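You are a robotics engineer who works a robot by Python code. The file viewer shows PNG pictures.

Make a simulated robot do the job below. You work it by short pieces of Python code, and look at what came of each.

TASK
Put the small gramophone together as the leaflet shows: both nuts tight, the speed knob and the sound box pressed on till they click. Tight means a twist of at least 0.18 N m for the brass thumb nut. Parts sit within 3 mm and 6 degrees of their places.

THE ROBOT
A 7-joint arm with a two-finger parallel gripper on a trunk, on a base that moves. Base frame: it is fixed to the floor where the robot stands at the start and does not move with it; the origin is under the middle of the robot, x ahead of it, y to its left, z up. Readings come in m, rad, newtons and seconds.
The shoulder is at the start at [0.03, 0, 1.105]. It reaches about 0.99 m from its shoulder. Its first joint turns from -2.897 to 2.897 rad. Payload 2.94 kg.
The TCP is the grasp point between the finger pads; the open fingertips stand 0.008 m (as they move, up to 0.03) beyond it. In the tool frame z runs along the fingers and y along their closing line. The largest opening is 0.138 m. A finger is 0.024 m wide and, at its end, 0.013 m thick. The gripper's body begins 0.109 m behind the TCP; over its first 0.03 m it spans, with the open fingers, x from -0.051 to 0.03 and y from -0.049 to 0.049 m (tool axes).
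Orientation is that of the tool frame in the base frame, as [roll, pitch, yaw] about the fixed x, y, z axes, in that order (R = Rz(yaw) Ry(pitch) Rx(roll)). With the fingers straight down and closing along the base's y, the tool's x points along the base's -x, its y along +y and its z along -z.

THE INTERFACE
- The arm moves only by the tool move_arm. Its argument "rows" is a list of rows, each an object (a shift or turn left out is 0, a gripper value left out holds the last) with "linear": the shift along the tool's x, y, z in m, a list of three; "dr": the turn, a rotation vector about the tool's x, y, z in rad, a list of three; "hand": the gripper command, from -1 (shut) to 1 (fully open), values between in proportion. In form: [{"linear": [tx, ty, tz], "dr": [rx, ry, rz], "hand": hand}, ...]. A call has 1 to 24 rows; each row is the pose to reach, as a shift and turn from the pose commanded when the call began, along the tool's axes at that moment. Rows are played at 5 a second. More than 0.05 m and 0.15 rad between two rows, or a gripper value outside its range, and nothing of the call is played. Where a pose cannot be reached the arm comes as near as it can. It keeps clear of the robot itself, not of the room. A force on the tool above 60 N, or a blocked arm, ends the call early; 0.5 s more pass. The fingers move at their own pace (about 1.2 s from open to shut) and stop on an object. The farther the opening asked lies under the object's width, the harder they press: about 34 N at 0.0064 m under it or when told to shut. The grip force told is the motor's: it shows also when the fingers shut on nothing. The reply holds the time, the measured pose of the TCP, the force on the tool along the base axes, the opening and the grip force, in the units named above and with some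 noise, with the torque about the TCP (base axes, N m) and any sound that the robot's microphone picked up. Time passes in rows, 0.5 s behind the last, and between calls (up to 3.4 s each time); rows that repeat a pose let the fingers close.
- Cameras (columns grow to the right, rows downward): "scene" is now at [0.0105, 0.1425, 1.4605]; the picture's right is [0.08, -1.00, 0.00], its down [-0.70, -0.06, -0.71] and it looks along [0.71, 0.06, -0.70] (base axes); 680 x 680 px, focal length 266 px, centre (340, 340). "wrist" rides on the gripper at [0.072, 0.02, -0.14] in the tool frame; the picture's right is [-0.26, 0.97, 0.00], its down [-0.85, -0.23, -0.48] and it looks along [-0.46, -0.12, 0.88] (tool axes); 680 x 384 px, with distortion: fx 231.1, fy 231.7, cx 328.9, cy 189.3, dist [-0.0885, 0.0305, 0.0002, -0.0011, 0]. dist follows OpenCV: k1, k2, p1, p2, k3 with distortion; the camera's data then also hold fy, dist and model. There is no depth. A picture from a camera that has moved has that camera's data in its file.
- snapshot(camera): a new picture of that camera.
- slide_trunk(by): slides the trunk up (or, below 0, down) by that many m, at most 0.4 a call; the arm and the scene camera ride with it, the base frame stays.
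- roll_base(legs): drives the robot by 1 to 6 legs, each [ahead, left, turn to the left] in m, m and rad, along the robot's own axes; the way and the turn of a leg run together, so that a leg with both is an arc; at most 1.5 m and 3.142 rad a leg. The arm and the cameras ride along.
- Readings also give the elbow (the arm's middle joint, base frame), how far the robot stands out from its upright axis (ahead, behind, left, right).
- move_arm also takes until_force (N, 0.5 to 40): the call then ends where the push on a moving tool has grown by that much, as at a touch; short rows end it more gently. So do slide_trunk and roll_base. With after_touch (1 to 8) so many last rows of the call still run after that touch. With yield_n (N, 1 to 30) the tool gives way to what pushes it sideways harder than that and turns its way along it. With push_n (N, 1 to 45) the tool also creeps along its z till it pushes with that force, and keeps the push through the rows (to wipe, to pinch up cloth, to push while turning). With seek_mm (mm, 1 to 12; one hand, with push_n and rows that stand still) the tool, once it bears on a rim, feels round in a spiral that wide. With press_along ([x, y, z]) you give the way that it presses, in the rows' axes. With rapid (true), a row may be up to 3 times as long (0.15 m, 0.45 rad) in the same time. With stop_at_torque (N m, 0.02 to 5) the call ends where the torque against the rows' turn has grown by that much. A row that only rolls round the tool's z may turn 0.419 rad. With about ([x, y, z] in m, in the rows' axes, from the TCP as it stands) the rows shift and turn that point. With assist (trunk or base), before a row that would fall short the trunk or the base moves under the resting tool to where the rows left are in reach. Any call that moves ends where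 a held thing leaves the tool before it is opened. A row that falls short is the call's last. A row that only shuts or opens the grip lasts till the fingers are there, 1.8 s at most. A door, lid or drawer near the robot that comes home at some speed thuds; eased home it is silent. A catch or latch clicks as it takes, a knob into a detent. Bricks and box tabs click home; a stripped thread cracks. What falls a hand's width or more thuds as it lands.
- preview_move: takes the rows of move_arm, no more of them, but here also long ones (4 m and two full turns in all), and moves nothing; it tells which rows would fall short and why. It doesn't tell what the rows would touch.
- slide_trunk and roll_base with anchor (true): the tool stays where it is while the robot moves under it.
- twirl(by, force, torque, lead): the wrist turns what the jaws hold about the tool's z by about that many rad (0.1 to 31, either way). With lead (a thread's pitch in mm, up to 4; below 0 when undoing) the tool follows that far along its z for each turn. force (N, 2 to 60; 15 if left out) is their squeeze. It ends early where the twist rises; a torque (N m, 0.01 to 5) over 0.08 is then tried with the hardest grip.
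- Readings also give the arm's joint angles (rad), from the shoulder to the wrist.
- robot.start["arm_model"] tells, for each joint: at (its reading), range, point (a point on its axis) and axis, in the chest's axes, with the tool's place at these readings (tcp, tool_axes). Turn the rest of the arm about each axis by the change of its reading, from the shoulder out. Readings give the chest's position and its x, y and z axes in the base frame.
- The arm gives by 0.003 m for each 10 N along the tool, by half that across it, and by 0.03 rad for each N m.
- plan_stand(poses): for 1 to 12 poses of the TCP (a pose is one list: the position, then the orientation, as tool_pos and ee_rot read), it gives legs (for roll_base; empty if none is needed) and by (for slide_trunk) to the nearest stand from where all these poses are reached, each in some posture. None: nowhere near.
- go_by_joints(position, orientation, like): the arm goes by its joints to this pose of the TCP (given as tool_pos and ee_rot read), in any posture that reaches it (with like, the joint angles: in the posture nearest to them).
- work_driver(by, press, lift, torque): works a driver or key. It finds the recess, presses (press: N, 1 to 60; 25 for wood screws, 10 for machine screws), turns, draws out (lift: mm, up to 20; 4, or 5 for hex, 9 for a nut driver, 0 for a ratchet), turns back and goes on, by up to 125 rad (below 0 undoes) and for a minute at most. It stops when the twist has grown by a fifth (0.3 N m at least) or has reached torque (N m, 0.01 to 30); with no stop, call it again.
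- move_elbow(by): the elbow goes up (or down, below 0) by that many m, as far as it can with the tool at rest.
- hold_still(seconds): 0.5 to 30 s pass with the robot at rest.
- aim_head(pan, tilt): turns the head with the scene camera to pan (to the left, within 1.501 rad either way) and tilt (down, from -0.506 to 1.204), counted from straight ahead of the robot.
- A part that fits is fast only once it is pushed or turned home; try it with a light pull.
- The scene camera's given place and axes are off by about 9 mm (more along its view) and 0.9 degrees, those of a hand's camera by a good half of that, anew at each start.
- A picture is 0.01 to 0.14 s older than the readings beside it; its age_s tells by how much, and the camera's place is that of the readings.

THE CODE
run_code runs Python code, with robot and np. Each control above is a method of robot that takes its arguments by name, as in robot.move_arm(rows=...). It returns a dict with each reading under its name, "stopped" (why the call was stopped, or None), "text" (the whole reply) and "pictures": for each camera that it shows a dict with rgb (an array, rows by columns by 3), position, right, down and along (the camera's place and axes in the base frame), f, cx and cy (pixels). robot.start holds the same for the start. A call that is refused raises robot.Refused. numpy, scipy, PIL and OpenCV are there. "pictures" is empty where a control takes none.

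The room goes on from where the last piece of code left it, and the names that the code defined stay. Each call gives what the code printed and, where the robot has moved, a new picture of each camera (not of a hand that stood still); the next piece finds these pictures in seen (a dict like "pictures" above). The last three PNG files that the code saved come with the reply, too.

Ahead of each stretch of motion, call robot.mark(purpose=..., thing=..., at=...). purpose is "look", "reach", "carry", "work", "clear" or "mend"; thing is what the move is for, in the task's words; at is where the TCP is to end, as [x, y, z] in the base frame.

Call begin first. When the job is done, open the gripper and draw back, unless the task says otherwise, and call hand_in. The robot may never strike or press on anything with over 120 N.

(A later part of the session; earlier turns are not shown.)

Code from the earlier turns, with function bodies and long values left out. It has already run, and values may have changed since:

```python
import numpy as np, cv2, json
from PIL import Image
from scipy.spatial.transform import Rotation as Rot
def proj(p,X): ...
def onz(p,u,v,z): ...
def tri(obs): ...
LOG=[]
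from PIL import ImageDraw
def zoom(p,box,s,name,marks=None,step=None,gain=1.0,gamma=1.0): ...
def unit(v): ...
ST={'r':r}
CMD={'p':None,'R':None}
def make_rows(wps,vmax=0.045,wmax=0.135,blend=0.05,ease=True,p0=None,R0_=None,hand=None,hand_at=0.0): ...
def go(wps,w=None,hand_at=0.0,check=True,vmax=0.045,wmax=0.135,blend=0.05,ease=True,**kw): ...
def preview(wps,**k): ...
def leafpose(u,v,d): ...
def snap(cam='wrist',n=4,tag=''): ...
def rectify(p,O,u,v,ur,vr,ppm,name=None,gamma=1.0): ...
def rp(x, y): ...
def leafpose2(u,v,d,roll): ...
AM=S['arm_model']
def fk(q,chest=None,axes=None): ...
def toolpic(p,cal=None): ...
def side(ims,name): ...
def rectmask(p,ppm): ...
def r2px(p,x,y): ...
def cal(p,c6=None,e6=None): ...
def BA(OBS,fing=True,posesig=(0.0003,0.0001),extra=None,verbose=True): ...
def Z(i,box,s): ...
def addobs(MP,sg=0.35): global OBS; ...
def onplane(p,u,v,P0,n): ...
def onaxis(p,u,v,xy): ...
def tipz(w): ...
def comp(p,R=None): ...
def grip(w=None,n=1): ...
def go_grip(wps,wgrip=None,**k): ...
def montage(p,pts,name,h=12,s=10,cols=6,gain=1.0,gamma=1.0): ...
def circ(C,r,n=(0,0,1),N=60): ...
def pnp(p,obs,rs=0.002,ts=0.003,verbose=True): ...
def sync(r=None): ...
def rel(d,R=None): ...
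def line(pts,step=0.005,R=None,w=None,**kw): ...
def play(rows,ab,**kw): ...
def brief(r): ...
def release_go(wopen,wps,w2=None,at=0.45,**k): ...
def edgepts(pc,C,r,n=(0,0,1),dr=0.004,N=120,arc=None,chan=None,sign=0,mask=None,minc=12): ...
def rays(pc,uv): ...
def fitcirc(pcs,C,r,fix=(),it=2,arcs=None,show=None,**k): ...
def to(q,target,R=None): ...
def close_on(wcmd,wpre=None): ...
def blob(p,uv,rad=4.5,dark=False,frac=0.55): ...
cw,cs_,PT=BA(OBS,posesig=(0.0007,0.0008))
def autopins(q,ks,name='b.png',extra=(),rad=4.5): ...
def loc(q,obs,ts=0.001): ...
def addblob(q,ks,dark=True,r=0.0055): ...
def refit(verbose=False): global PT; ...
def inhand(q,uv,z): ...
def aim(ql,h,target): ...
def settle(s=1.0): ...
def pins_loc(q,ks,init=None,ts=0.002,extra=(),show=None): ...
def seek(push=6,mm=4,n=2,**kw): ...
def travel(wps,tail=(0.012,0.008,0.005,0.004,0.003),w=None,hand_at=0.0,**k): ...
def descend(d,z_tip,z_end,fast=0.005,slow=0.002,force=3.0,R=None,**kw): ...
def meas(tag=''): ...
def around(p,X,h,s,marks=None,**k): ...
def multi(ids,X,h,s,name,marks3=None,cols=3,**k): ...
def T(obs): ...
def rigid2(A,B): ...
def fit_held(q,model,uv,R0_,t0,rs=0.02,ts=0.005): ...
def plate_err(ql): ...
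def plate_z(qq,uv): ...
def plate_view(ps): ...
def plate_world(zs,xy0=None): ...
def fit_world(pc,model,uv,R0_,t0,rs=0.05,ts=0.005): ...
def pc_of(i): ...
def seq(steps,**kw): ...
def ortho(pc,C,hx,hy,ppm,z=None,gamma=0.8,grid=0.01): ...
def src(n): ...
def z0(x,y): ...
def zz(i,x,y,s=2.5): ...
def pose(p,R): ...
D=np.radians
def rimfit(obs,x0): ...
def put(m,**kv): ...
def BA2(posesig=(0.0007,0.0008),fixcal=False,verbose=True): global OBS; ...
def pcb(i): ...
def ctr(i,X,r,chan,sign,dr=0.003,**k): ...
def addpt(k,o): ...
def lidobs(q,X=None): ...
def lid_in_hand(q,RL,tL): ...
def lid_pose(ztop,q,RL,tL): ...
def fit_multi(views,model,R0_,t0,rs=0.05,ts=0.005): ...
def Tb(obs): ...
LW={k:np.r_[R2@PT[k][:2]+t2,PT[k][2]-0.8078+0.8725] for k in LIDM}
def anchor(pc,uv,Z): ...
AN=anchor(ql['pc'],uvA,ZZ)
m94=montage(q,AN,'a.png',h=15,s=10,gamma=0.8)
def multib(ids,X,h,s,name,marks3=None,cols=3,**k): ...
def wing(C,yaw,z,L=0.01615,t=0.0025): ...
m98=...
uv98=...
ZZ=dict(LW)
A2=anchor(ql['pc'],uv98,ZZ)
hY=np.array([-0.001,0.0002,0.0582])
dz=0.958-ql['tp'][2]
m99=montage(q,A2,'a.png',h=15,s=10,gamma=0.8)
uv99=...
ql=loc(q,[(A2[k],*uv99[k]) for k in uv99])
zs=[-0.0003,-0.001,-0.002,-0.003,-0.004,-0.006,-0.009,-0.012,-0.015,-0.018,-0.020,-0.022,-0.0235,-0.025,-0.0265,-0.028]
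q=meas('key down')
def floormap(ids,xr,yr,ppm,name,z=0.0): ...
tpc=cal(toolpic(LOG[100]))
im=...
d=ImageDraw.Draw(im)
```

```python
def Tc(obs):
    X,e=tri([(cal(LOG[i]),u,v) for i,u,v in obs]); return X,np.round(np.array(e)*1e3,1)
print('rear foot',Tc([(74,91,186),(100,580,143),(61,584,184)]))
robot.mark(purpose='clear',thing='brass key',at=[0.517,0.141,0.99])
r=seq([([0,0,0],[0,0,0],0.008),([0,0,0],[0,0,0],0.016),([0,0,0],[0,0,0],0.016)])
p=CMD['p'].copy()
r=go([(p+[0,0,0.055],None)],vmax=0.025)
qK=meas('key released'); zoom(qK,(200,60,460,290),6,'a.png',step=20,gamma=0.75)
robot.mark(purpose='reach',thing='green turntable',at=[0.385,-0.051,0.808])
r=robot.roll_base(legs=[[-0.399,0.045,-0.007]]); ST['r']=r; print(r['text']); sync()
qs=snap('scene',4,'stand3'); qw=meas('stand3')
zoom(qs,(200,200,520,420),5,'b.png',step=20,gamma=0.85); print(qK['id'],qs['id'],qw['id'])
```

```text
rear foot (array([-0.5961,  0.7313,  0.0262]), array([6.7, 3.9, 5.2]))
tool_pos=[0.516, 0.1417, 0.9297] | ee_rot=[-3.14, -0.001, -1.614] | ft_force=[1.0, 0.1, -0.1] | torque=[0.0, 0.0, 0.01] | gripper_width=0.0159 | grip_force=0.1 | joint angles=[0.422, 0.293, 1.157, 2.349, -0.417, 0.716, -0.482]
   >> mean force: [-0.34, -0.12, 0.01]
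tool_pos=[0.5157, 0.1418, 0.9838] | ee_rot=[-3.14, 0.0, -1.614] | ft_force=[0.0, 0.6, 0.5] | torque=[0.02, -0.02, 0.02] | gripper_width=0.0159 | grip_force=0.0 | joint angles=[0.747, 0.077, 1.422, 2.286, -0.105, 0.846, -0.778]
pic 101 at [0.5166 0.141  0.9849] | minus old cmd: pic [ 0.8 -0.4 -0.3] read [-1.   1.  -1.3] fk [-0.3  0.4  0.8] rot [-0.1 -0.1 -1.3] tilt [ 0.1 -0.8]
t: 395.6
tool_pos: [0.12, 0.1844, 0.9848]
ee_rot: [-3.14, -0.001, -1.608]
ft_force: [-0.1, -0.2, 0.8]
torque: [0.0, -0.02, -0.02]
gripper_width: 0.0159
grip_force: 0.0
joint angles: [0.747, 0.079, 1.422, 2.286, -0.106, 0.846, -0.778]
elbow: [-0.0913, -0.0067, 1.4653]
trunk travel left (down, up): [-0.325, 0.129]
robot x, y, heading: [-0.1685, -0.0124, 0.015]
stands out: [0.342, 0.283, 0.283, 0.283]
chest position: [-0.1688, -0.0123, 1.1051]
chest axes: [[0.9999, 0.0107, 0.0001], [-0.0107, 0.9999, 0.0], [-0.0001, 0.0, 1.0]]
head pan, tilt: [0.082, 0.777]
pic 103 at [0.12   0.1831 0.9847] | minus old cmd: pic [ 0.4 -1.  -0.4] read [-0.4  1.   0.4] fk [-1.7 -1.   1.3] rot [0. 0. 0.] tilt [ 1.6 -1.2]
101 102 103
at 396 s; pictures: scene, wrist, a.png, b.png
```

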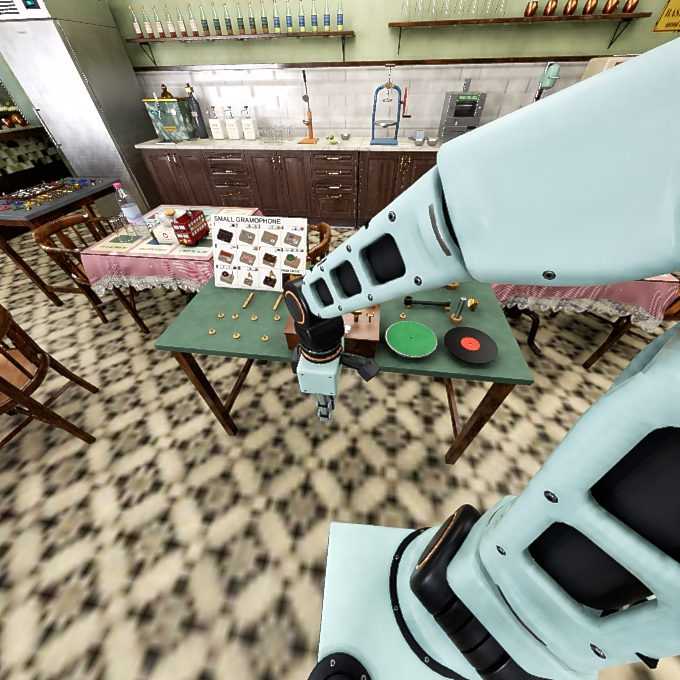

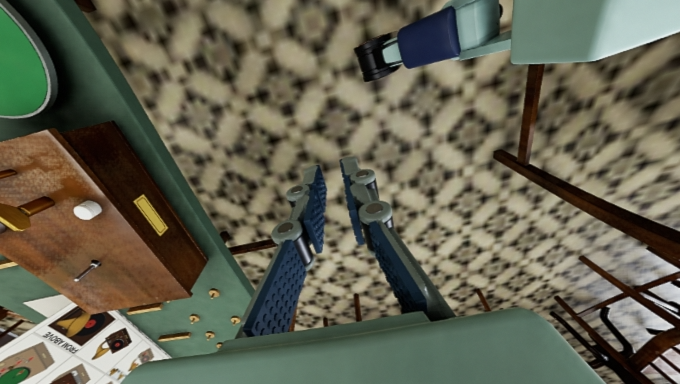

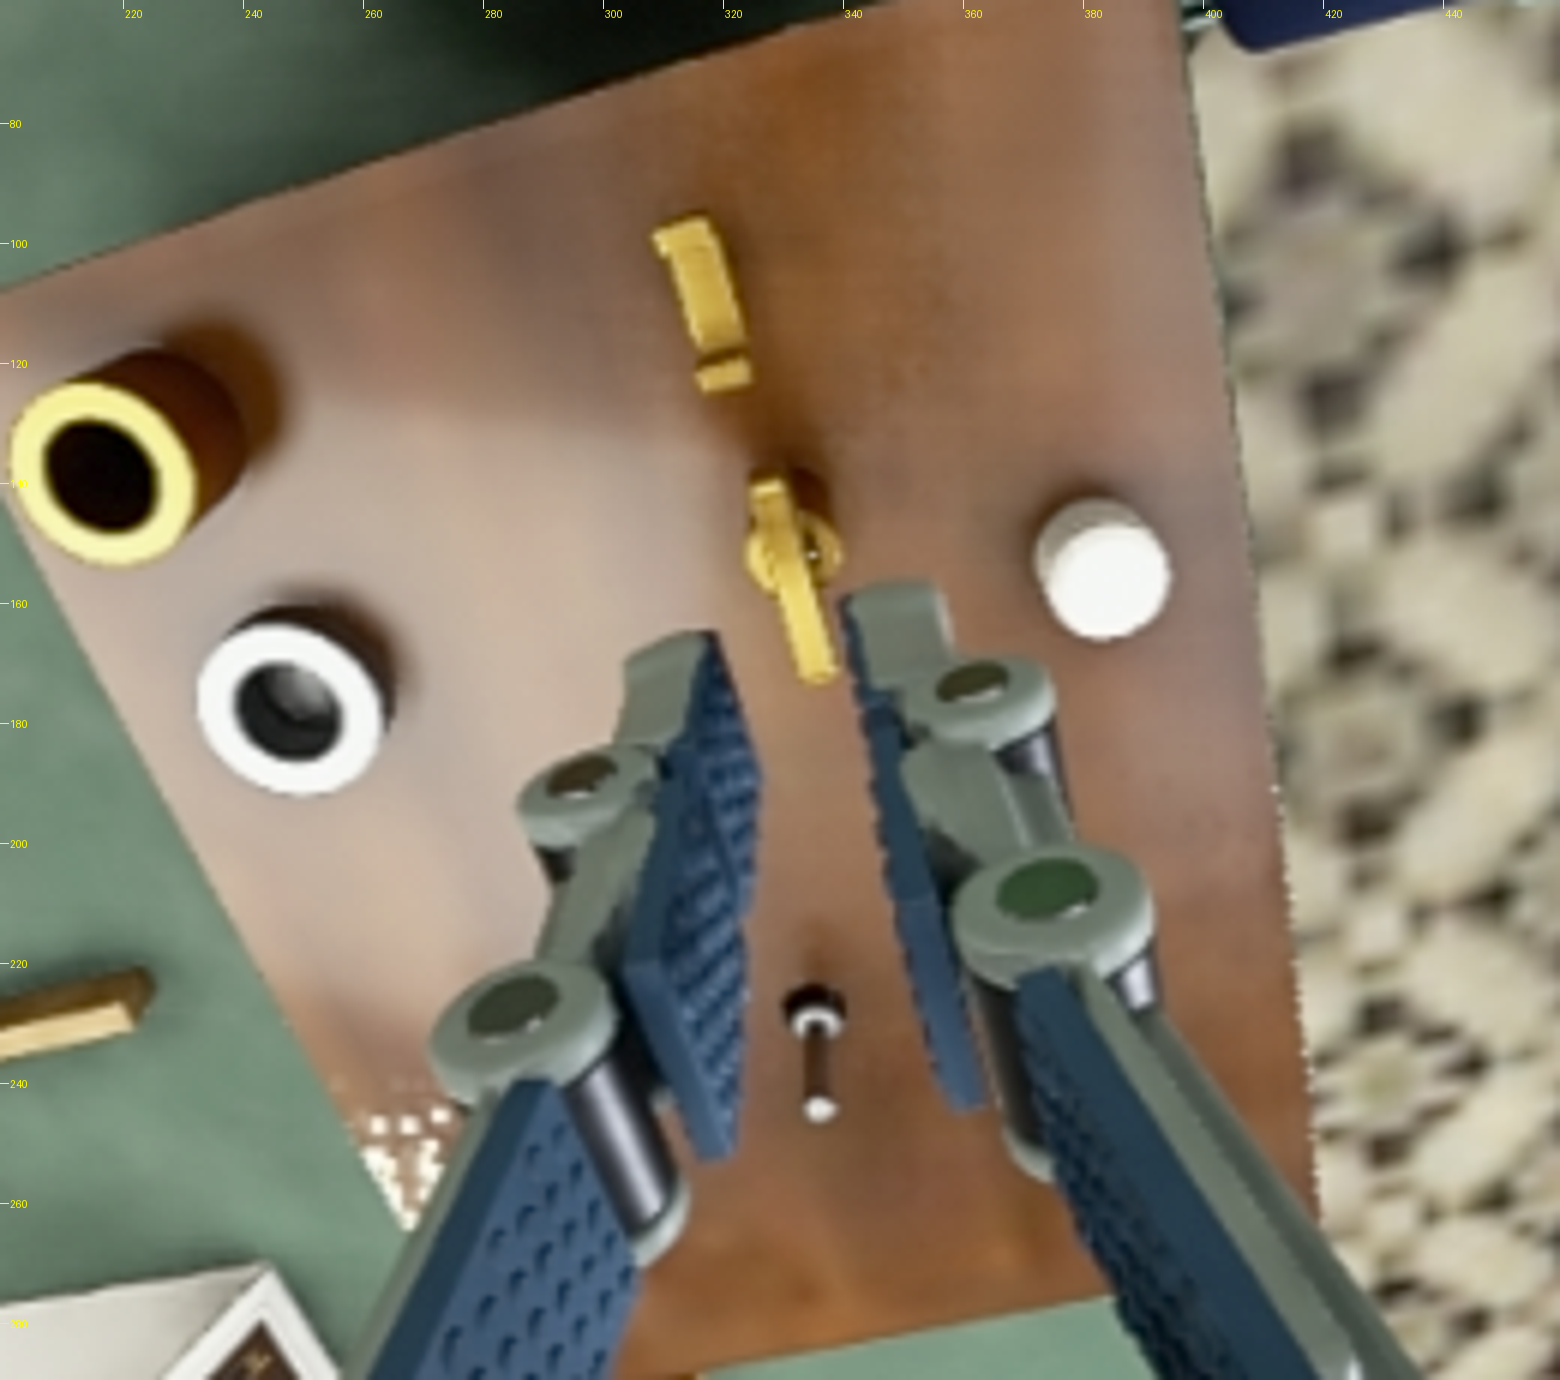

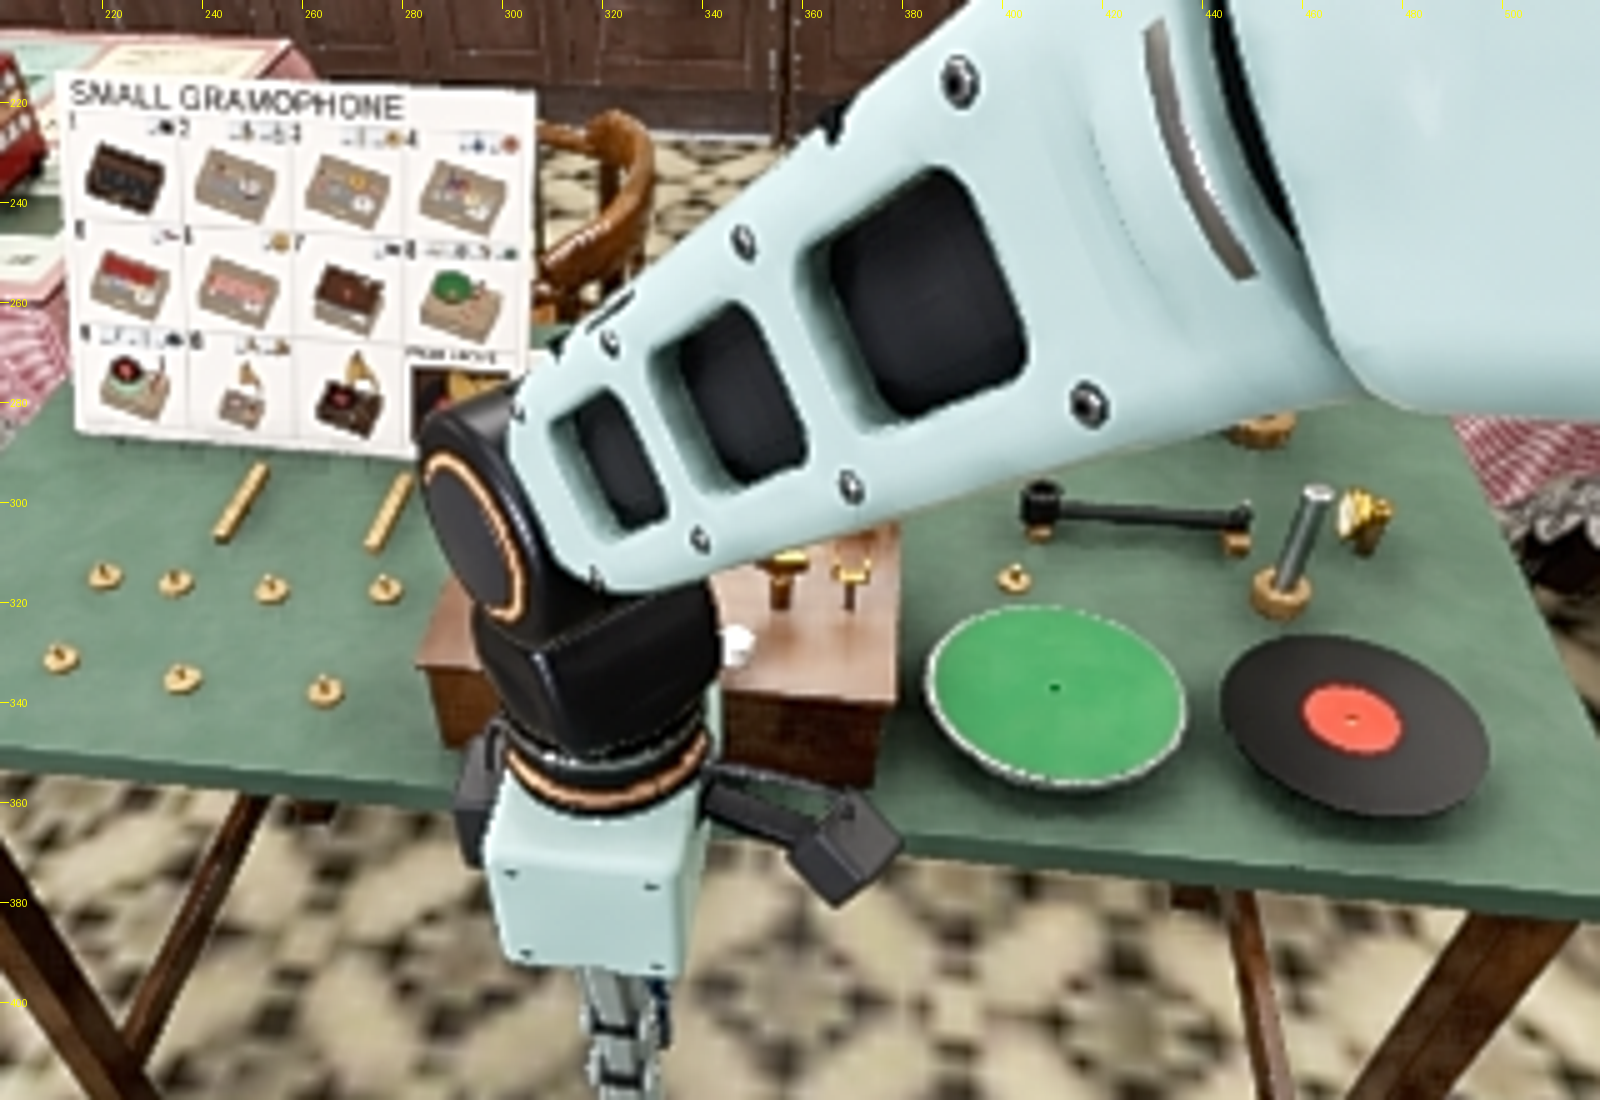

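```python
def Rh(yaw=D(-2),pitch=0.0,roll=0.0):
    """fingers level and ahead (pitch>0: tips down), closing line upright, camera on the right"""
    B=np.array([[0,-1,0],[0,0,-1],[1,0,0.]]).T
    return Rot.from_euler('z',yaw).as_matrix()@Rot.from_euler('y',pitch).as_matrix()@Rot.from_euler('x',roll).as_matrix()@B
print(np.linalg.det(Rh()),Rh(D(-2),D(90)),CMD['R'])
P=[pcb(i) for i in (61,96,97,68,73,82)]
addpt('tt',ctr(96,PT['tt'],0.0035,[0,1,0],1,dr=0.0025)[0]);addpt('tt',ctr(97,PT['tt'],0.0035,[0,1,0],1,dr=0.0025)[0])
for i in (96,97,98): addpt('ring',ctr(i,PT['ring'],0.0095,[1,1,1],1,dr=0.003)[0])
addpt('arb',(98,*uv98['arb']));addpt('spt',(98,*uv98['spt']));addpt('spt',(99,*uv99['spt']));addpt('spt',m94('spt',1053,449));addpt('arb',m94('arb',748,448))
BA2(verbose=94)
P=[pcb(i) for i in (61,96,97,68,73,83)]
tt1=fitcirc(P,PT['tt'],0.0883,chan=[1,0,1],sign=-1,dr=0.003,minc=25)
tt2=fitcirc(P,PT['tt'],0.085,chan=[1,-2,1],sign=1,dr=0.003,minc=25)
th_=fitcirc(P[:3],PT['tt'],0.0035,chan=[0,1,0],sign=1,dr=0.0025)
print(PT['tt'],PT['spt'],PT['rec'])
# table edge and top
for i,pts in ((61,[(680,5),(745,230)]),):
    for x,y in pts: print('edge',onz(pcb(i),*zz(i,x,y,2)[1:],0.7785))
TT=np.array([tt1[0],tt1[1],0.807]); ex_=Rh()[:,2]
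pre=TT-ex_*(0.0883+0.040)+[0,0,0.002]; print(pre)
wps=[(np.array([0.24,0.07,0.915]),Rh(D(-2),D(48)),0.06),(pre-ex_*0.035+[0,0.006,0.018],Rh(D(-2),D(8)),0.02),(pre-ex_*0.012,Rh(),0.008),(pre,Rh())]
rows,ab=make_rows(wps,vmax=0.045,wmax=0.13); print(len(rows)); rr=robot.preview_move(rows=rows); print(rr['text'])
```

```text
1.0000000000000002 [[-0.0349 -0.9994  0.    ]
 [-0.9994  0.0349 -0.    ]
 [ 0.     -0.     -1.    ]] [[-0.037  -0.9993  0.0016]
 [-0.9993  0.037  -0.0012]
 [ 0.0012 -0.0017 -1.    ]]
cal change [-0.02  0.02 -0.05  0.01 -0.03 -0.02  0.11 -0.06 -0.07  0.01  0.12  0.05]
94 2 rms 0.06 worst spt 0.1 [ 0.  -0.   0.1 -0.1  0.1  0.1]
96 2 rms 0.03 worst ring 0.1 [ 0.1 -0.   0.   0.  -0.4  0. ]
97 2 rms 0.02 worst tt 0.0 [ 0.1  0.1 -0.   0.2 -0.5 -0.3]
98 3 rms 0.11 worst arb 0.2 [ 0.  -0.2  0.2 -0.2  0.3 -0.5]
99 1 rms 0.05 worst spt 0.0 [ 0.1 -0.1  0.  -0.3 -0.3  0.1]
circle [ 0.5152 -0.0512  0.8105  0.088 ] n [101, 87, 78, 59, 55, 54] mad mm 0.11
circle [ 0.5151 -0.0512  0.8114  0.0847] n [98, 93, 87, 59, 55, 53] mad mm 0.1
circle [ 0.5152 -0.0512  0.8116  0.0034] n [120, 120, 120] mad mm 0.08
[ 0.5151 -0.0512  0.8116] [0.5472 0.2579 0.9059] [ 0.5072 -0.2503  0.8056]
edge [ 0.3914 -0.2591  0.7785]
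edge [ 0.3945 -0.1695  0.7785]
[ 0.387  -0.0467  0.809 ]
15
would fall short: row 5, 6, 7, 8, 9, 10, 11, 12, 13, 14, 15 (row 5: joint 4 at its end (1 is at the shoulder); short by 0.019 m and 0.087 rad; another posture of the arm reaches the last pose; with assist the robot looks for a place from which the rows are in reach)
at 396 s; pictures: scene, wrist
```

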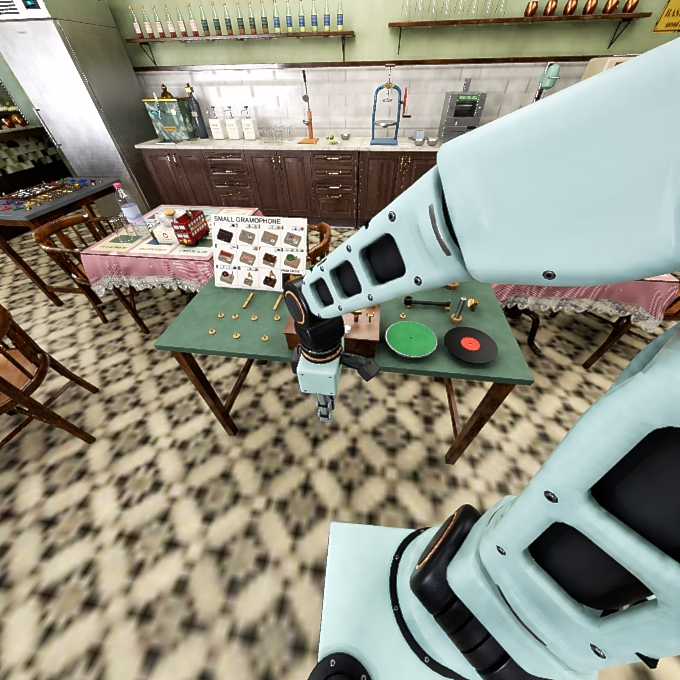

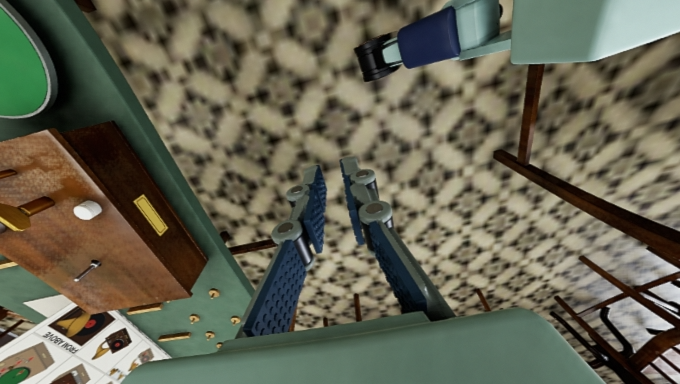

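```python
def tcp_of(w,R): return np.array(w)+0.272*R[:,2]
def ik_track(ab,q0=None):
    qj=np.array(ST['r']['joint angles'] if q0 is None else q0,float);out=[];lim=np.array(AM['range'])
    for p,R in ab:
        for it in range(30):
            P,Rc_=fk(qj);e=np.r_[p-P[-1],Rot.from_matrix(R@Rc_.T).as_rotvec()]
            if np.abs(e).max()<1e-4: break
            J=np.zeros((6,7))
            for j in range(7):
                dq=qj.copy();dq[j]+=1e-5;P2,R2=fk(dq);J[:,j]=np.r_[P2[-1]-P[-1],Rot.from_matrix(R2@Rc_.T).as_rotvec()]/1e-5
            qj=np.clip(qj+J.T@np.linalg.solve(J@J.T+1e-4*np.eye(6),e),lim[:,0],lim[:,1])
        out.append(np.r_[qj,np.abs(e).max()])
    return np.array(out)
for name,wps in {
 'A':[(tcp_of([0.15,0.10,1.09],Rh(D(-2),D(50))),Rh(D(-2),D(50)),0.05),(tcp_of([0.118,-0.01,0.90],Rh(D(-2),D(16))),Rh(D(-2),D(16)),0.02),(pre-ex_*0.008,Rh(),0.005),(pre,Rh())],
 }.items():
    rows,ab=make_rows(wps,vmax=0.045,wmax=0.12); print(name,len(rows)); print(robot.preview_move(rows=rows)['text'])
    print(np.round(np.c_[ik_track(ab),[a_[0]+0.03*a_[1][:,2] for a_ in ab]],2))
```

```text
A 16
would fall short: row 10, 11, 12, 13, 14, 15, 16 (row 10: joint 5 at its end (1 is at the shoulder); short by 0.004 m and 0.017 rad; another posture of the arm reaches the last pose; with assist the robot looks for a place from which the rows are in reach)
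[[ 0.7   0.11  1.37  2.3  -0.19  0.79 -0.72  0.    0.13  0.18  0.95]
 [ 0.62  0.14  1.27  2.33 -0.35  0.69 -0.63  0.    0.16  0.17  0.94]
 [ 0.5   0.18  1.12  2.37 -0.6   0.57 -0.45  0.    0.2   0.15  0.92]
 [ 0.35  0.22  0.91  2.41 -0.94  0.46 -0.17  0.    0.24  0.14  0.9 ]
 [ 0.17  0.27  0.68  2.43 -1.42  0.39  0.25  0.    0.27  0.12  0.89]
 [ 0.08  0.36  0.53  2.44 -1.96  0.44  0.73  0.    0.31  0.11  0.87]
 [ 0.13  0.48  0.52  2.46 -2.34  0.6   1.01  0.    0.34  0.09  0.86]
 [ 0.18  0.59  0.52  2.48 -2.55  0.81  1.14  0.    0.36  0.07  0.85]
 [ 0.22  0.71  0.48  2.5  -2.73  1.02  1.22  0.    0.37  0.05  0.84]
 [ 0.27  0.84  0.44  2.5  -2.86  1.23  1.25  0.03  0.38  0.03  0.83]
 [ 0.05  0.91  0.15  2.47 -2.86  1.39  1.48  0.15  0.39  0.01  0.83]
 [-0.43  1.1  -0.35  2.41 -2.86  1.51  1.96  0.09  0.4  -0.01  0.82]
 [-0.47  1.27 -0.4   2.34 -2.86  1.66  2.07  0.    0.41 -0.03  0.81]
 [-0.43  1.38 -0.38  2.27 -2.79  1.8   2.09  0.    0.41 -0.04  0.81]
 [-0.41  1.45 -0.37  2.21 -2.75  1.88  2.1   0.    0.41 -0.05  0.81]
 [-0.4   1.46 -0.37  2.17 -2.75  1.88  2.1   0.    0.42 -0.05  0.81]]
at 396 s; pictures: scene, wrist
```

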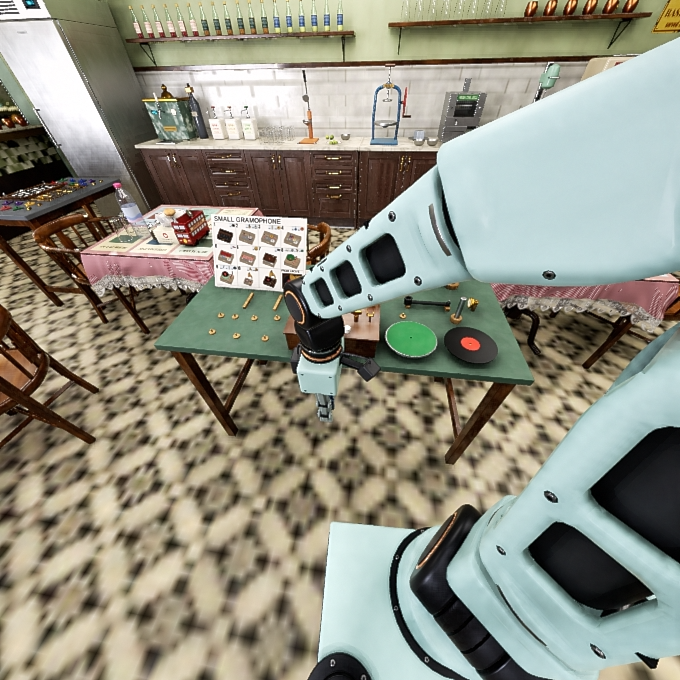

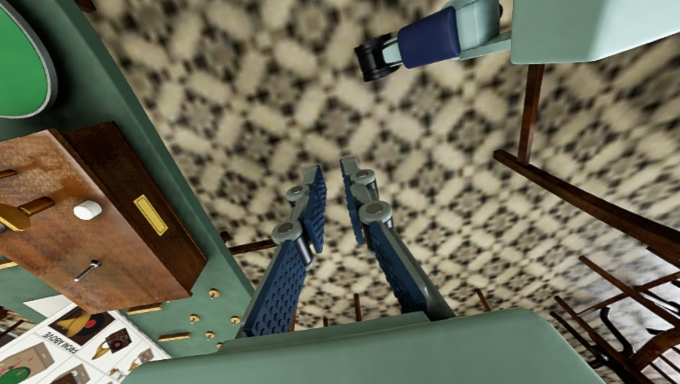

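```python
q0=np.array(ST['r']['joint angles'])
for tgt,Rt in [(pre-ex_*0.03+[0,0,0.02],Rh(D(-2),D(4))),(pre-ex_*0.02+[0,0,0.012],Rh(D(-2),D(2)))]:
    sol=ik_track([(tgt,Rt)],[0.15,1.4,0.0,2.2,0.0,-1.8,-1.57])[0]; print(np.round(sol,3))
    for s in np.linspace(0,1,11):
        P,R_=fk(q0+s*(sol[:7]-q0)); print(round(s,1),'tips',np.round(P[-1]+0.03*R_[:,2],3),'cam',np.round(P[-1]+R_@[0.078,0.018,-0.14],3),'wrist',np.round(P[5],3))
# postures for the later poses
for nm,tg in [('grasp',TT-ex_*0.0883),('place hi',np.array([0.459,0.261,0.95])),('place',np.array([0.459,0.261,0.895])),('rec pre',np.array([0.367,-0.246,0.806])),('rec',np.array([0.405,-0.247,0.804]))]:
    print(nm,np.round(ik_track([(tg,Rh())],sol[:7])[0],2))
```

```text
[ 0.098  1.281 -0.015  2.333 -0.062 -1.973 -1.585  0.   ]
0.0 tips [0.119 0.183 0.955] cam [0.098 0.106 1.125] wrist [0.119 0.183 1.257]
0.1 tips [0.181 0.224 0.947] cam [0.141 0.109 1.091] wrist [0.147 0.153 1.239]
0.2 tips [0.246 0.247 0.943] cam [0.183 0.111 1.055] wrist [0.171 0.125 1.209]
0.3 tips [0.308 0.249 0.934] cam [0.221 0.105 1.018] wrist [0.189 0.101 1.169]
0.4 tips [0.364 0.23  0.917] cam [0.253 0.091 0.977] wrist [0.199 0.081 1.122]
0.5 tips [0.406 0.194 0.892] cam [0.274 0.067 0.934] wrist [0.201 0.063 1.07 ]
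0.6 tips [0.433 0.145 0.863] cam [0.283 0.035 0.892] wrist [0.193 0.046 1.017]
0.7 tips [0.442 0.09  0.836] cam [ 0.28  -0.003  0.856] wrist [0.176 0.029 0.966]
0.8 tips [0.435 0.035 0.818] cam [ 0.265 -0.044  0.83 ] wrist [0.151 0.01  0.919]
0.9 tips [ 0.415 -0.013  0.815] cam [ 0.241 -0.084  0.818] wrist [ 0.12  -0.011  0.879]
1.0 tips [ 0.387 -0.047  0.827] cam [ 0.213 -0.119  0.821] wrist [ 0.086 -0.036  0.848]
[ 0.098  1.323 -0.012  2.271 -0.061 -1.987 -1.585  0.   ]
0.0 tips [0.119 0.183 0.955] cam [0.098 0.106 1.125] wrist [0.119 0.183 1.257]
0.1 tips [0.184 0.226 0.949] cam [0.143 0.111 1.092] wrist [0.148 0.153 1.24 ]
0.2 tips [0.251 0.251 0.946] cam [0.187 0.113 1.057] wrist [0.174 0.125 1.21 ]
0.3 tips [0.317 0.252 0.939] cam [0.228 0.108 1.019] wrist [0.195 0.102 1.17 ]
0.4 tips [0.376 0.232 0.922] cam [0.262 0.093 0.978] wrist [0.207 0.081 1.122]
0.5 tips [0.421 0.194 0.895] cam [0.286 0.069 0.933] wrist [0.21  0.063 1.068]
0.6 tips [0.448 0.143 0.864] cam [0.296 0.036 0.889] wrist [0.204 0.047 1.012]
0.7 tips [0.457 0.087 0.835] cam [ 0.293 -0.003  0.85 ] wrist [0.187 0.03  0.958]
0.8 tips [0.449 0.032 0.815] cam [ 0.277 -0.045  0.822] wrist [0.162 0.011 0.908]
0.9 tips [ 0.428 -0.015  0.81 ] cam [ 0.253 -0.085  0.807] wrist [ 0.131 -0.01   0.865]
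1.0 tips [ 0.397 -0.047  0.82 ] cam [ 0.224 -0.119  0.808] wrist [ 0.095 -0.036  0.831]
grasp [ 0.1   1.34 -0.    2.08 -0.05 -1.85 -1.58  0.  ]
place hi [-0.26  1.07  0.52  1.94  0.51 -1.64 -2.05  0.  ]
place [-0.28  1.21  0.49  1.86  0.45 -1.68 -2.03  0.  ]
rec pre [ 0.36  1.41 -0.37  2.   -0.37 -1.94 -1.33  0.  ]
rec [ 0.35  1.4  -0.33  1.92 -0.36 -1.84 -1.32  0.  ]
at 396 s; pictures: none, as the robot has not moved
```

```python
for tgt,Rt in [(np.array([0.355,-0.06,0.90]),Rh(D(-2),D(10))),(np.array([0.35,-0.07,0.86]),Rh(D(-2),D(10)))]:
  for like in ([0.15,1.2,0.0,2.3,0.0,-1.7,-1.57],[0.8,1.2,0.5,2.3,0.6,-1.6,-2.0],[1.1,1.3,0.8,2.3,0.9,-1.5,-2.3],[-0.6,1.2,-0.5,2.3,-0.6,-1.6,-1.0]):
    sol=ik_track([(tgt,Rt)],like)[0]; path=[]
    for s in np.linspace(0,1,21):
        P,R_=fk(q0+s*(sol[:7]-q0)); path.append(P[-1]+0.03*R_[:,2])
    path=np.array(path); j=path[:,0].argmax()
    print(tgt,np.round(sol,2),'elbow',np.round(P[3],2),'max x',np.round(path[j],3),'min z',np.round(path[:,2].min(),3))
    nxt=ik_track([(pre,Rh())],sol[:7])[0]; print('     pre',np.round(nxt,2))
```

```text
[ 0.355 -0.06   0.9  ] [ 0.13  0.94 -0.05  2.53 -0.11 -1.73 -1.57  0.  ] elbow [ 0.17 -0.05  1.29] max x [0.407 0.028 0.87 ] min z 0.87
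     pre [ 0.11  1.37  0.    2.17 -0.07 -1.97 -1.6   0.  ]
[ 0.355 -0.06   0.9  ] [ 0.52  0.98  0.3   2.53 -0.25 -1.67 -1.9   0.  ] elbow [ 0.14 -0.16  1.28] max x [0.414 0.062 0.902] min z 0.894
     pre [ 0.44  1.41  0.25  2.17 -0.36 -1.9  -1.95  0.  ]
[ 0.355 -0.06   0.9  ] [ 0.74  1.06  0.48  2.53 -0.32 -1.61 -2.09  0.  ] elbow [ 0.12 -0.22  1.25] max x [0.415 0.04  0.909] min z 0.895
     pre [ 0.62  1.46  0.37  2.17 -0.51 -1.82 -2.13  0.  ]
[ 0.355 -0.06   0.9  ] [-0.34  1.04 -0.45  2.53  0.07 -1.74 -1.16  0.  ] elbow [0.17 0.09 1.26] max x [ 0.385 -0.053  0.867] min z 0.806
     pre [-0.28  1.42 -0.28  2.17  0.28 -1.93 -1.18  0.  ]
[ 0.35 -0.07  0.86] [ 0.14  1.09 -0.07  2.46 -0.14 -1.81 -1.56  0.  ] elbow [ 0.19 -0.06  1.24] max x [0.414 0.043 0.842] min z 0.837
     pre [ 0.11  1.37  0.    2.17 -0.07 -1.97 -1.6   0.  ]
[ 0.35 -0.07  0.86] [ 0.5   1.11  0.22  2.46 -0.31 -1.74 -1.89  0.  ] elbow [ 0.16 -0.16  1.23] max x [0.424 0.049 0.875] min z 0.855
     pre [ 0.42  1.4   0.23  2.17 -0.35 -1.9  -1.93  0.  ]
[ 0.35 -0.07  0.86] [ 0.71  1.18  0.38  2.46 -0.4  -1.67 -2.09  0.  ] elbow [ 0.13 -0.22  1.21] max x [0.424 0.05  0.887] min z 0.855
     pre [ 0.61  1.46  0.37  2.17 -0.5  -1.82 -2.12  0.  ]
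[ 0.35 -0.07  0.86] [-0.26  1.18 -0.39  2.46  0.08 -1.82 -1.17  0.  ] elbow [0.2  0.07 1.21] max x [ 0.385 -0.003  0.786] min z 0.782
     pre [-0.24  1.41 -0.26  2.17  0.25 -1.94 -1.22  0.  ]
at 396 s; pictures: none, as the robot has not moved
```

```python
tgt,Rt=np.array([0.378,-0.055,0.925]),Rh(D(-2),D(6))
sol=ik_track([(tgt,Rt)],[0.6,1.0,0.4,2.45,-0.3,-1.6,-2.0])[0]; print(np.round(sol,2))
path=np.array([(lambda P,R_:P[-1]+0.03*R_[:,2])(*fk(q0+s*(sol[:7]-q0))) for s in np.linspace(0,1,11)]); print(np.round(path,3))
ok=all(p_[2]>0.915 or p_[0]<0.38 for p_ in path); print(ok)
if ok:
    r=robot.go_by_joints(position=tgt.tolist(),orientation=Rot.from_matrix(Rt).as_euler('xyz').tolist(),like=sol[:7].tolist()); ST['r']=r; print(r['text']); sync()
    q=meas('level high'); zoom(q,(0,0,680,384),2.5,'b.png',step=50,gamma=0.85); print(q['tR'])
```

```text
[ 0.62  0.99  0.42  2.49 -0.27 -1.65 -1.99  0.  ]
[[ 0.119  0.183  0.955]
 [ 0.175  0.207  0.946]
 [ 0.231  0.22   0.942]
 [ 0.285  0.22   0.942]
 [ 0.334  0.206  0.942]
 [ 0.376  0.18   0.942]
 [ 0.408  0.142  0.939]
 [ 0.428  0.096  0.934]
 [ 0.434  0.046  0.928]
 [ 0.427 -0.006  0.924]
 [ 0.408 -0.056  0.922]]
True
t: 399.3
tool_pos: [0.377, -0.0548, 0.9255]
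ee_rot: [-1.672, -0.002, -1.606]
ft_force: [-0.2, 0.9, 0.5]
torque: [-0.02, -0.01, -0.01]
gripper_width: 0.0159
grip_force: 0.1
joint angles: [0.646, 1.0, 0.449, 2.494, -0.281, -1.644, -2.016]
elbow: [0.1278, -0.1887, 1.2717]
trunk travel left (down, up): [-0.325, 0.129]
robot x, y, heading: [-0.1696, -0.0104, 0.014]
stands out: [0.577, 0.283, 0.283, 0.283]
chest position: [-0.1692, -0.0121, 1.1049]
chest axes: [[0.9999, 0.0107, -0.0001], [-0.0107, 0.9999, -0.0001], [0.0001, 0.0001, 1.0]]
head pan, tilt: [0.082, 0.777]
pic 104 at [ 0.378  -0.0554  0.9259] | minus old cmd: pic [ 1.3 -0.4  0.3] read [-1.3  0.4 -0.3] fk [-1.6 -0.9  0.2] rot [0. 0. 0.] tilt [994.2 -35.6]
[[-0.0358 -0.1016  0.9942]
 [-0.9994  0.0039 -0.0356]
 [-0.0003 -0.9948 -0.1017]]
at 399 s; pictures: scene, wrist, b.png
```

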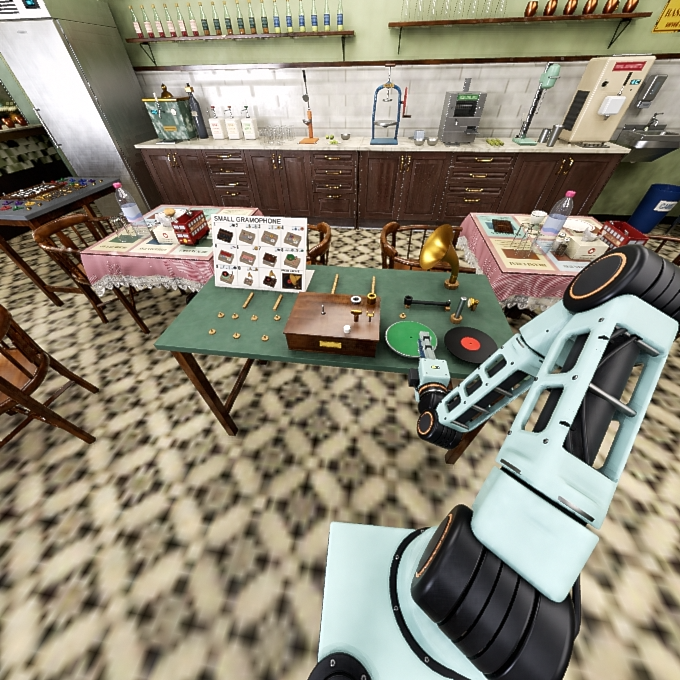

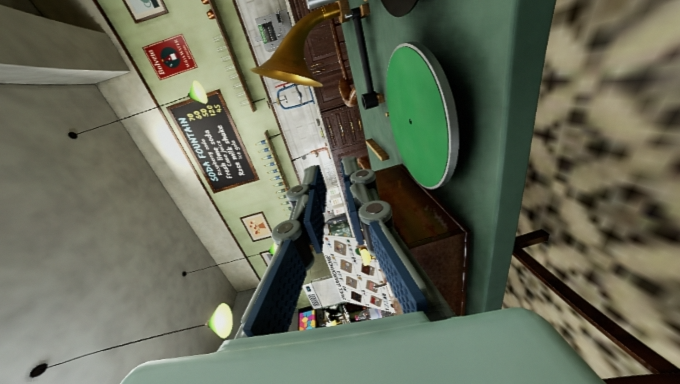

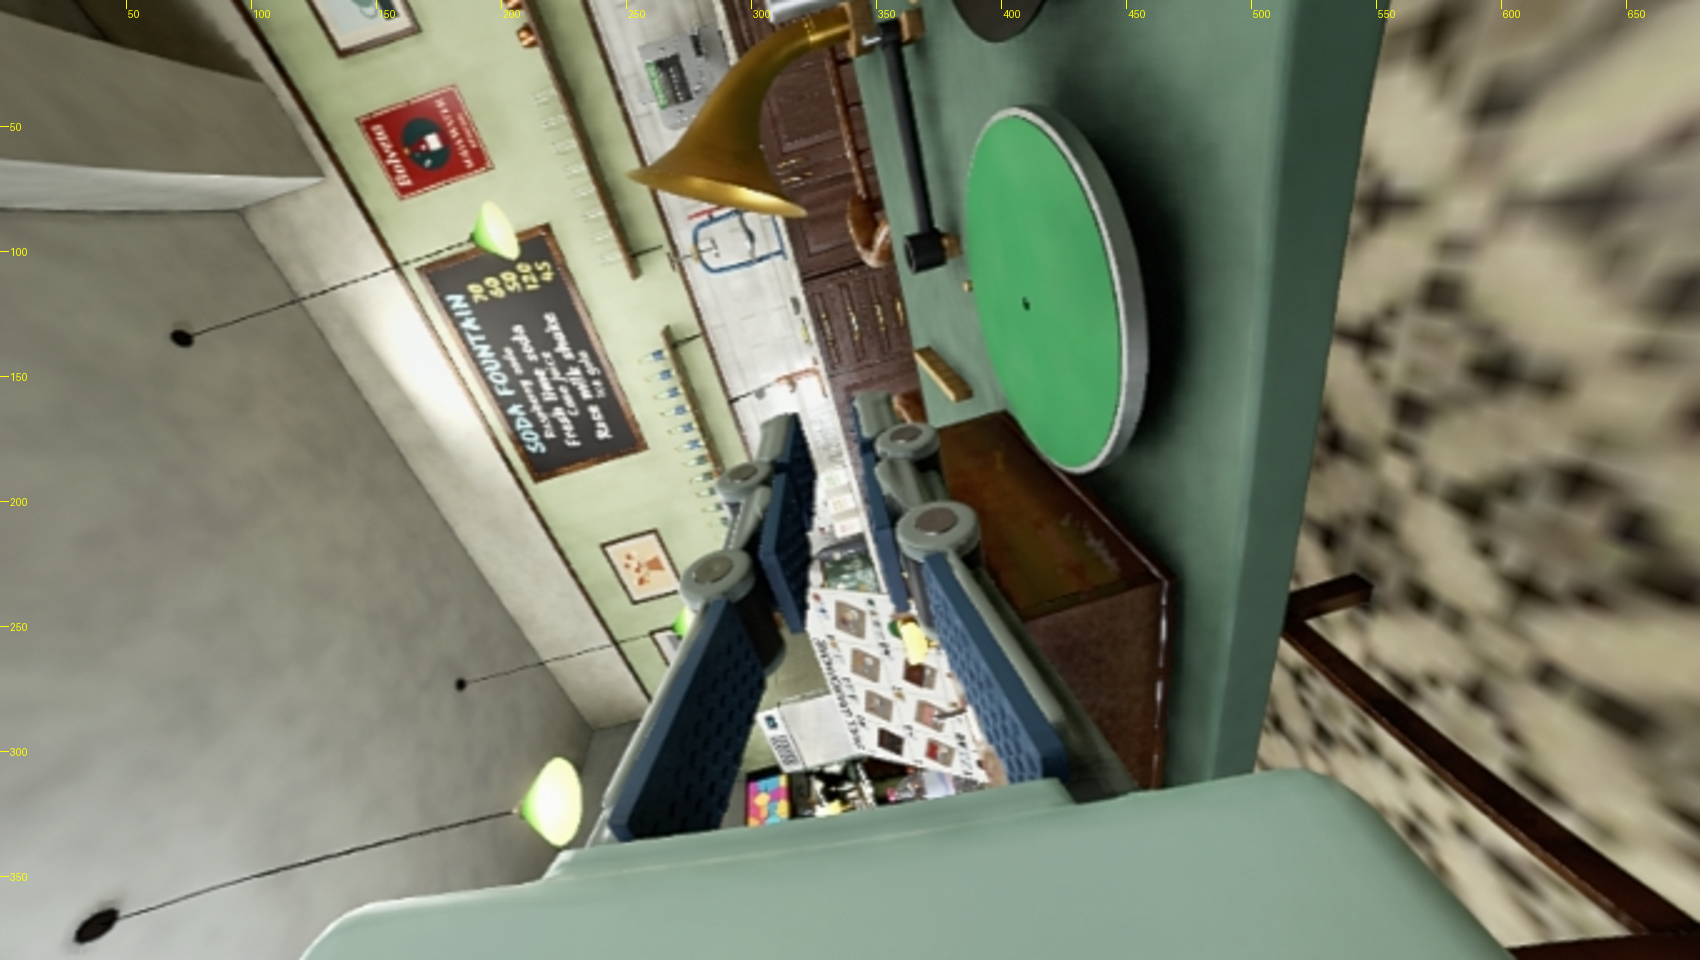

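```python
def upright(pc,X,hw,hh,F,name=None,marks=None,gamma=0.8,up=(0,0,1)):
    """virtual upright camera at the same place, looking at X; hw, hh in m at X; F px per m at X"""
    o=pc['position'];a_=unit(np.array(X)-o);dist=np.linalg.norm(np.array(X)-o);r_=unit(np.cross(a_,up));u_=np.cross(r_,a_)
    im=Image.fromarray(rectify(pc,np.array(X,float),r_,u_,(-hw,hw),(-hh,hh),F,gamma=gamma));d=ImageDraw.Draw(im)
    def px(P):
        P=np.atleast_2d(P)-o;s=dist/(P@a_);return np.c_[((P@r_)*s+hw)*F,(hh-(P@u_)*s)*F]
    for m in (marks or []):
        m=px(m)
        if len(m)==1: x,y=m[0];d.line([x-5,y,x+5,y],fill=(255,0,255));d.line([x,y-5,x,y+5],fill=(255,0,255))
        else: d.line([tuple(p_) for p_ in m],fill=(0,255,255))
    if name: im.save(name)
    def pick(x,y):
        P=np.array(X)+r_*(x/F-hw)+u_*(hh-y/F);return (pc['id'],*proj(pc,P)[0])
    return pick
pc=cal(q)
upright(pc,TT,0.125,0.06,7500,'a.png',marks=[circ([TT[0],TT[1],0.8105],0.088,N=200),circ([TT[0],TT[1],0.8025],0.088,N=200)[50:150]])
wps=[(pre-ex_*0.012+[0,0,0.04],Rh(D(-2),D(2)),0.02),(pre-ex_*0.006+[0,0,0.012],Rh(),0.008),(pre,Rh())]
rows,ab=make_rows(wps,vmax=0.025,wmax=0.1); rr=robot.preview_move(rows=rows); print(len(rows),rr['text'])
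if 'every row' in rr['text']:
    r=play(rows,ab)
    q=meas('tt pre'); pc=cal(q); print(q['tR'])
    upright(pc,TT-ex_*0.05,0.11,0.035,8500,'b.png',marks=[circ([TT[0],TT[1],0.8105],0.088,N=200)[50:150],circ([TT[0],TT[1],0.8025],0.088,N=200)[50:150]],gamma=0.6)
    zoom(q,(0,0,680,384),2.5,'c.png',step=50,gamma=0.85)
```

```text
7 every row is in reach
tool_pos=[0.3882, -0.0461, 0.8085] | ee_rot=[-1.571, -0.001, -1.607] | ft_force=[0.2, 0.0, -0.8] | torque=[0.03, 0.0, -0.03] | gripper_width=0.0159 | grip_force=0.0 | joint angles=[0.541, 1.436, 0.318, 2.175, -0.447, -1.855, -2.054]
pic 105 at [ 0.3872 -0.0466  0.809 ] | minus old cmd: pic [ 0.9 -0.1  0.1] read [ 1.2  0.6 -0.5] fk [-1.1  0.1  0.6] rot [-4.3 -0.4 -2. ] tilt [999.3 -36.9]
[[-0.0369  0.0003  0.9993]
 [-0.9993 -0.0043 -0.0369]
 [ 0.0043 -1.      0.0005]]
at 401 s; pictures: scene, wrist, a.png, b.png, c.png
```

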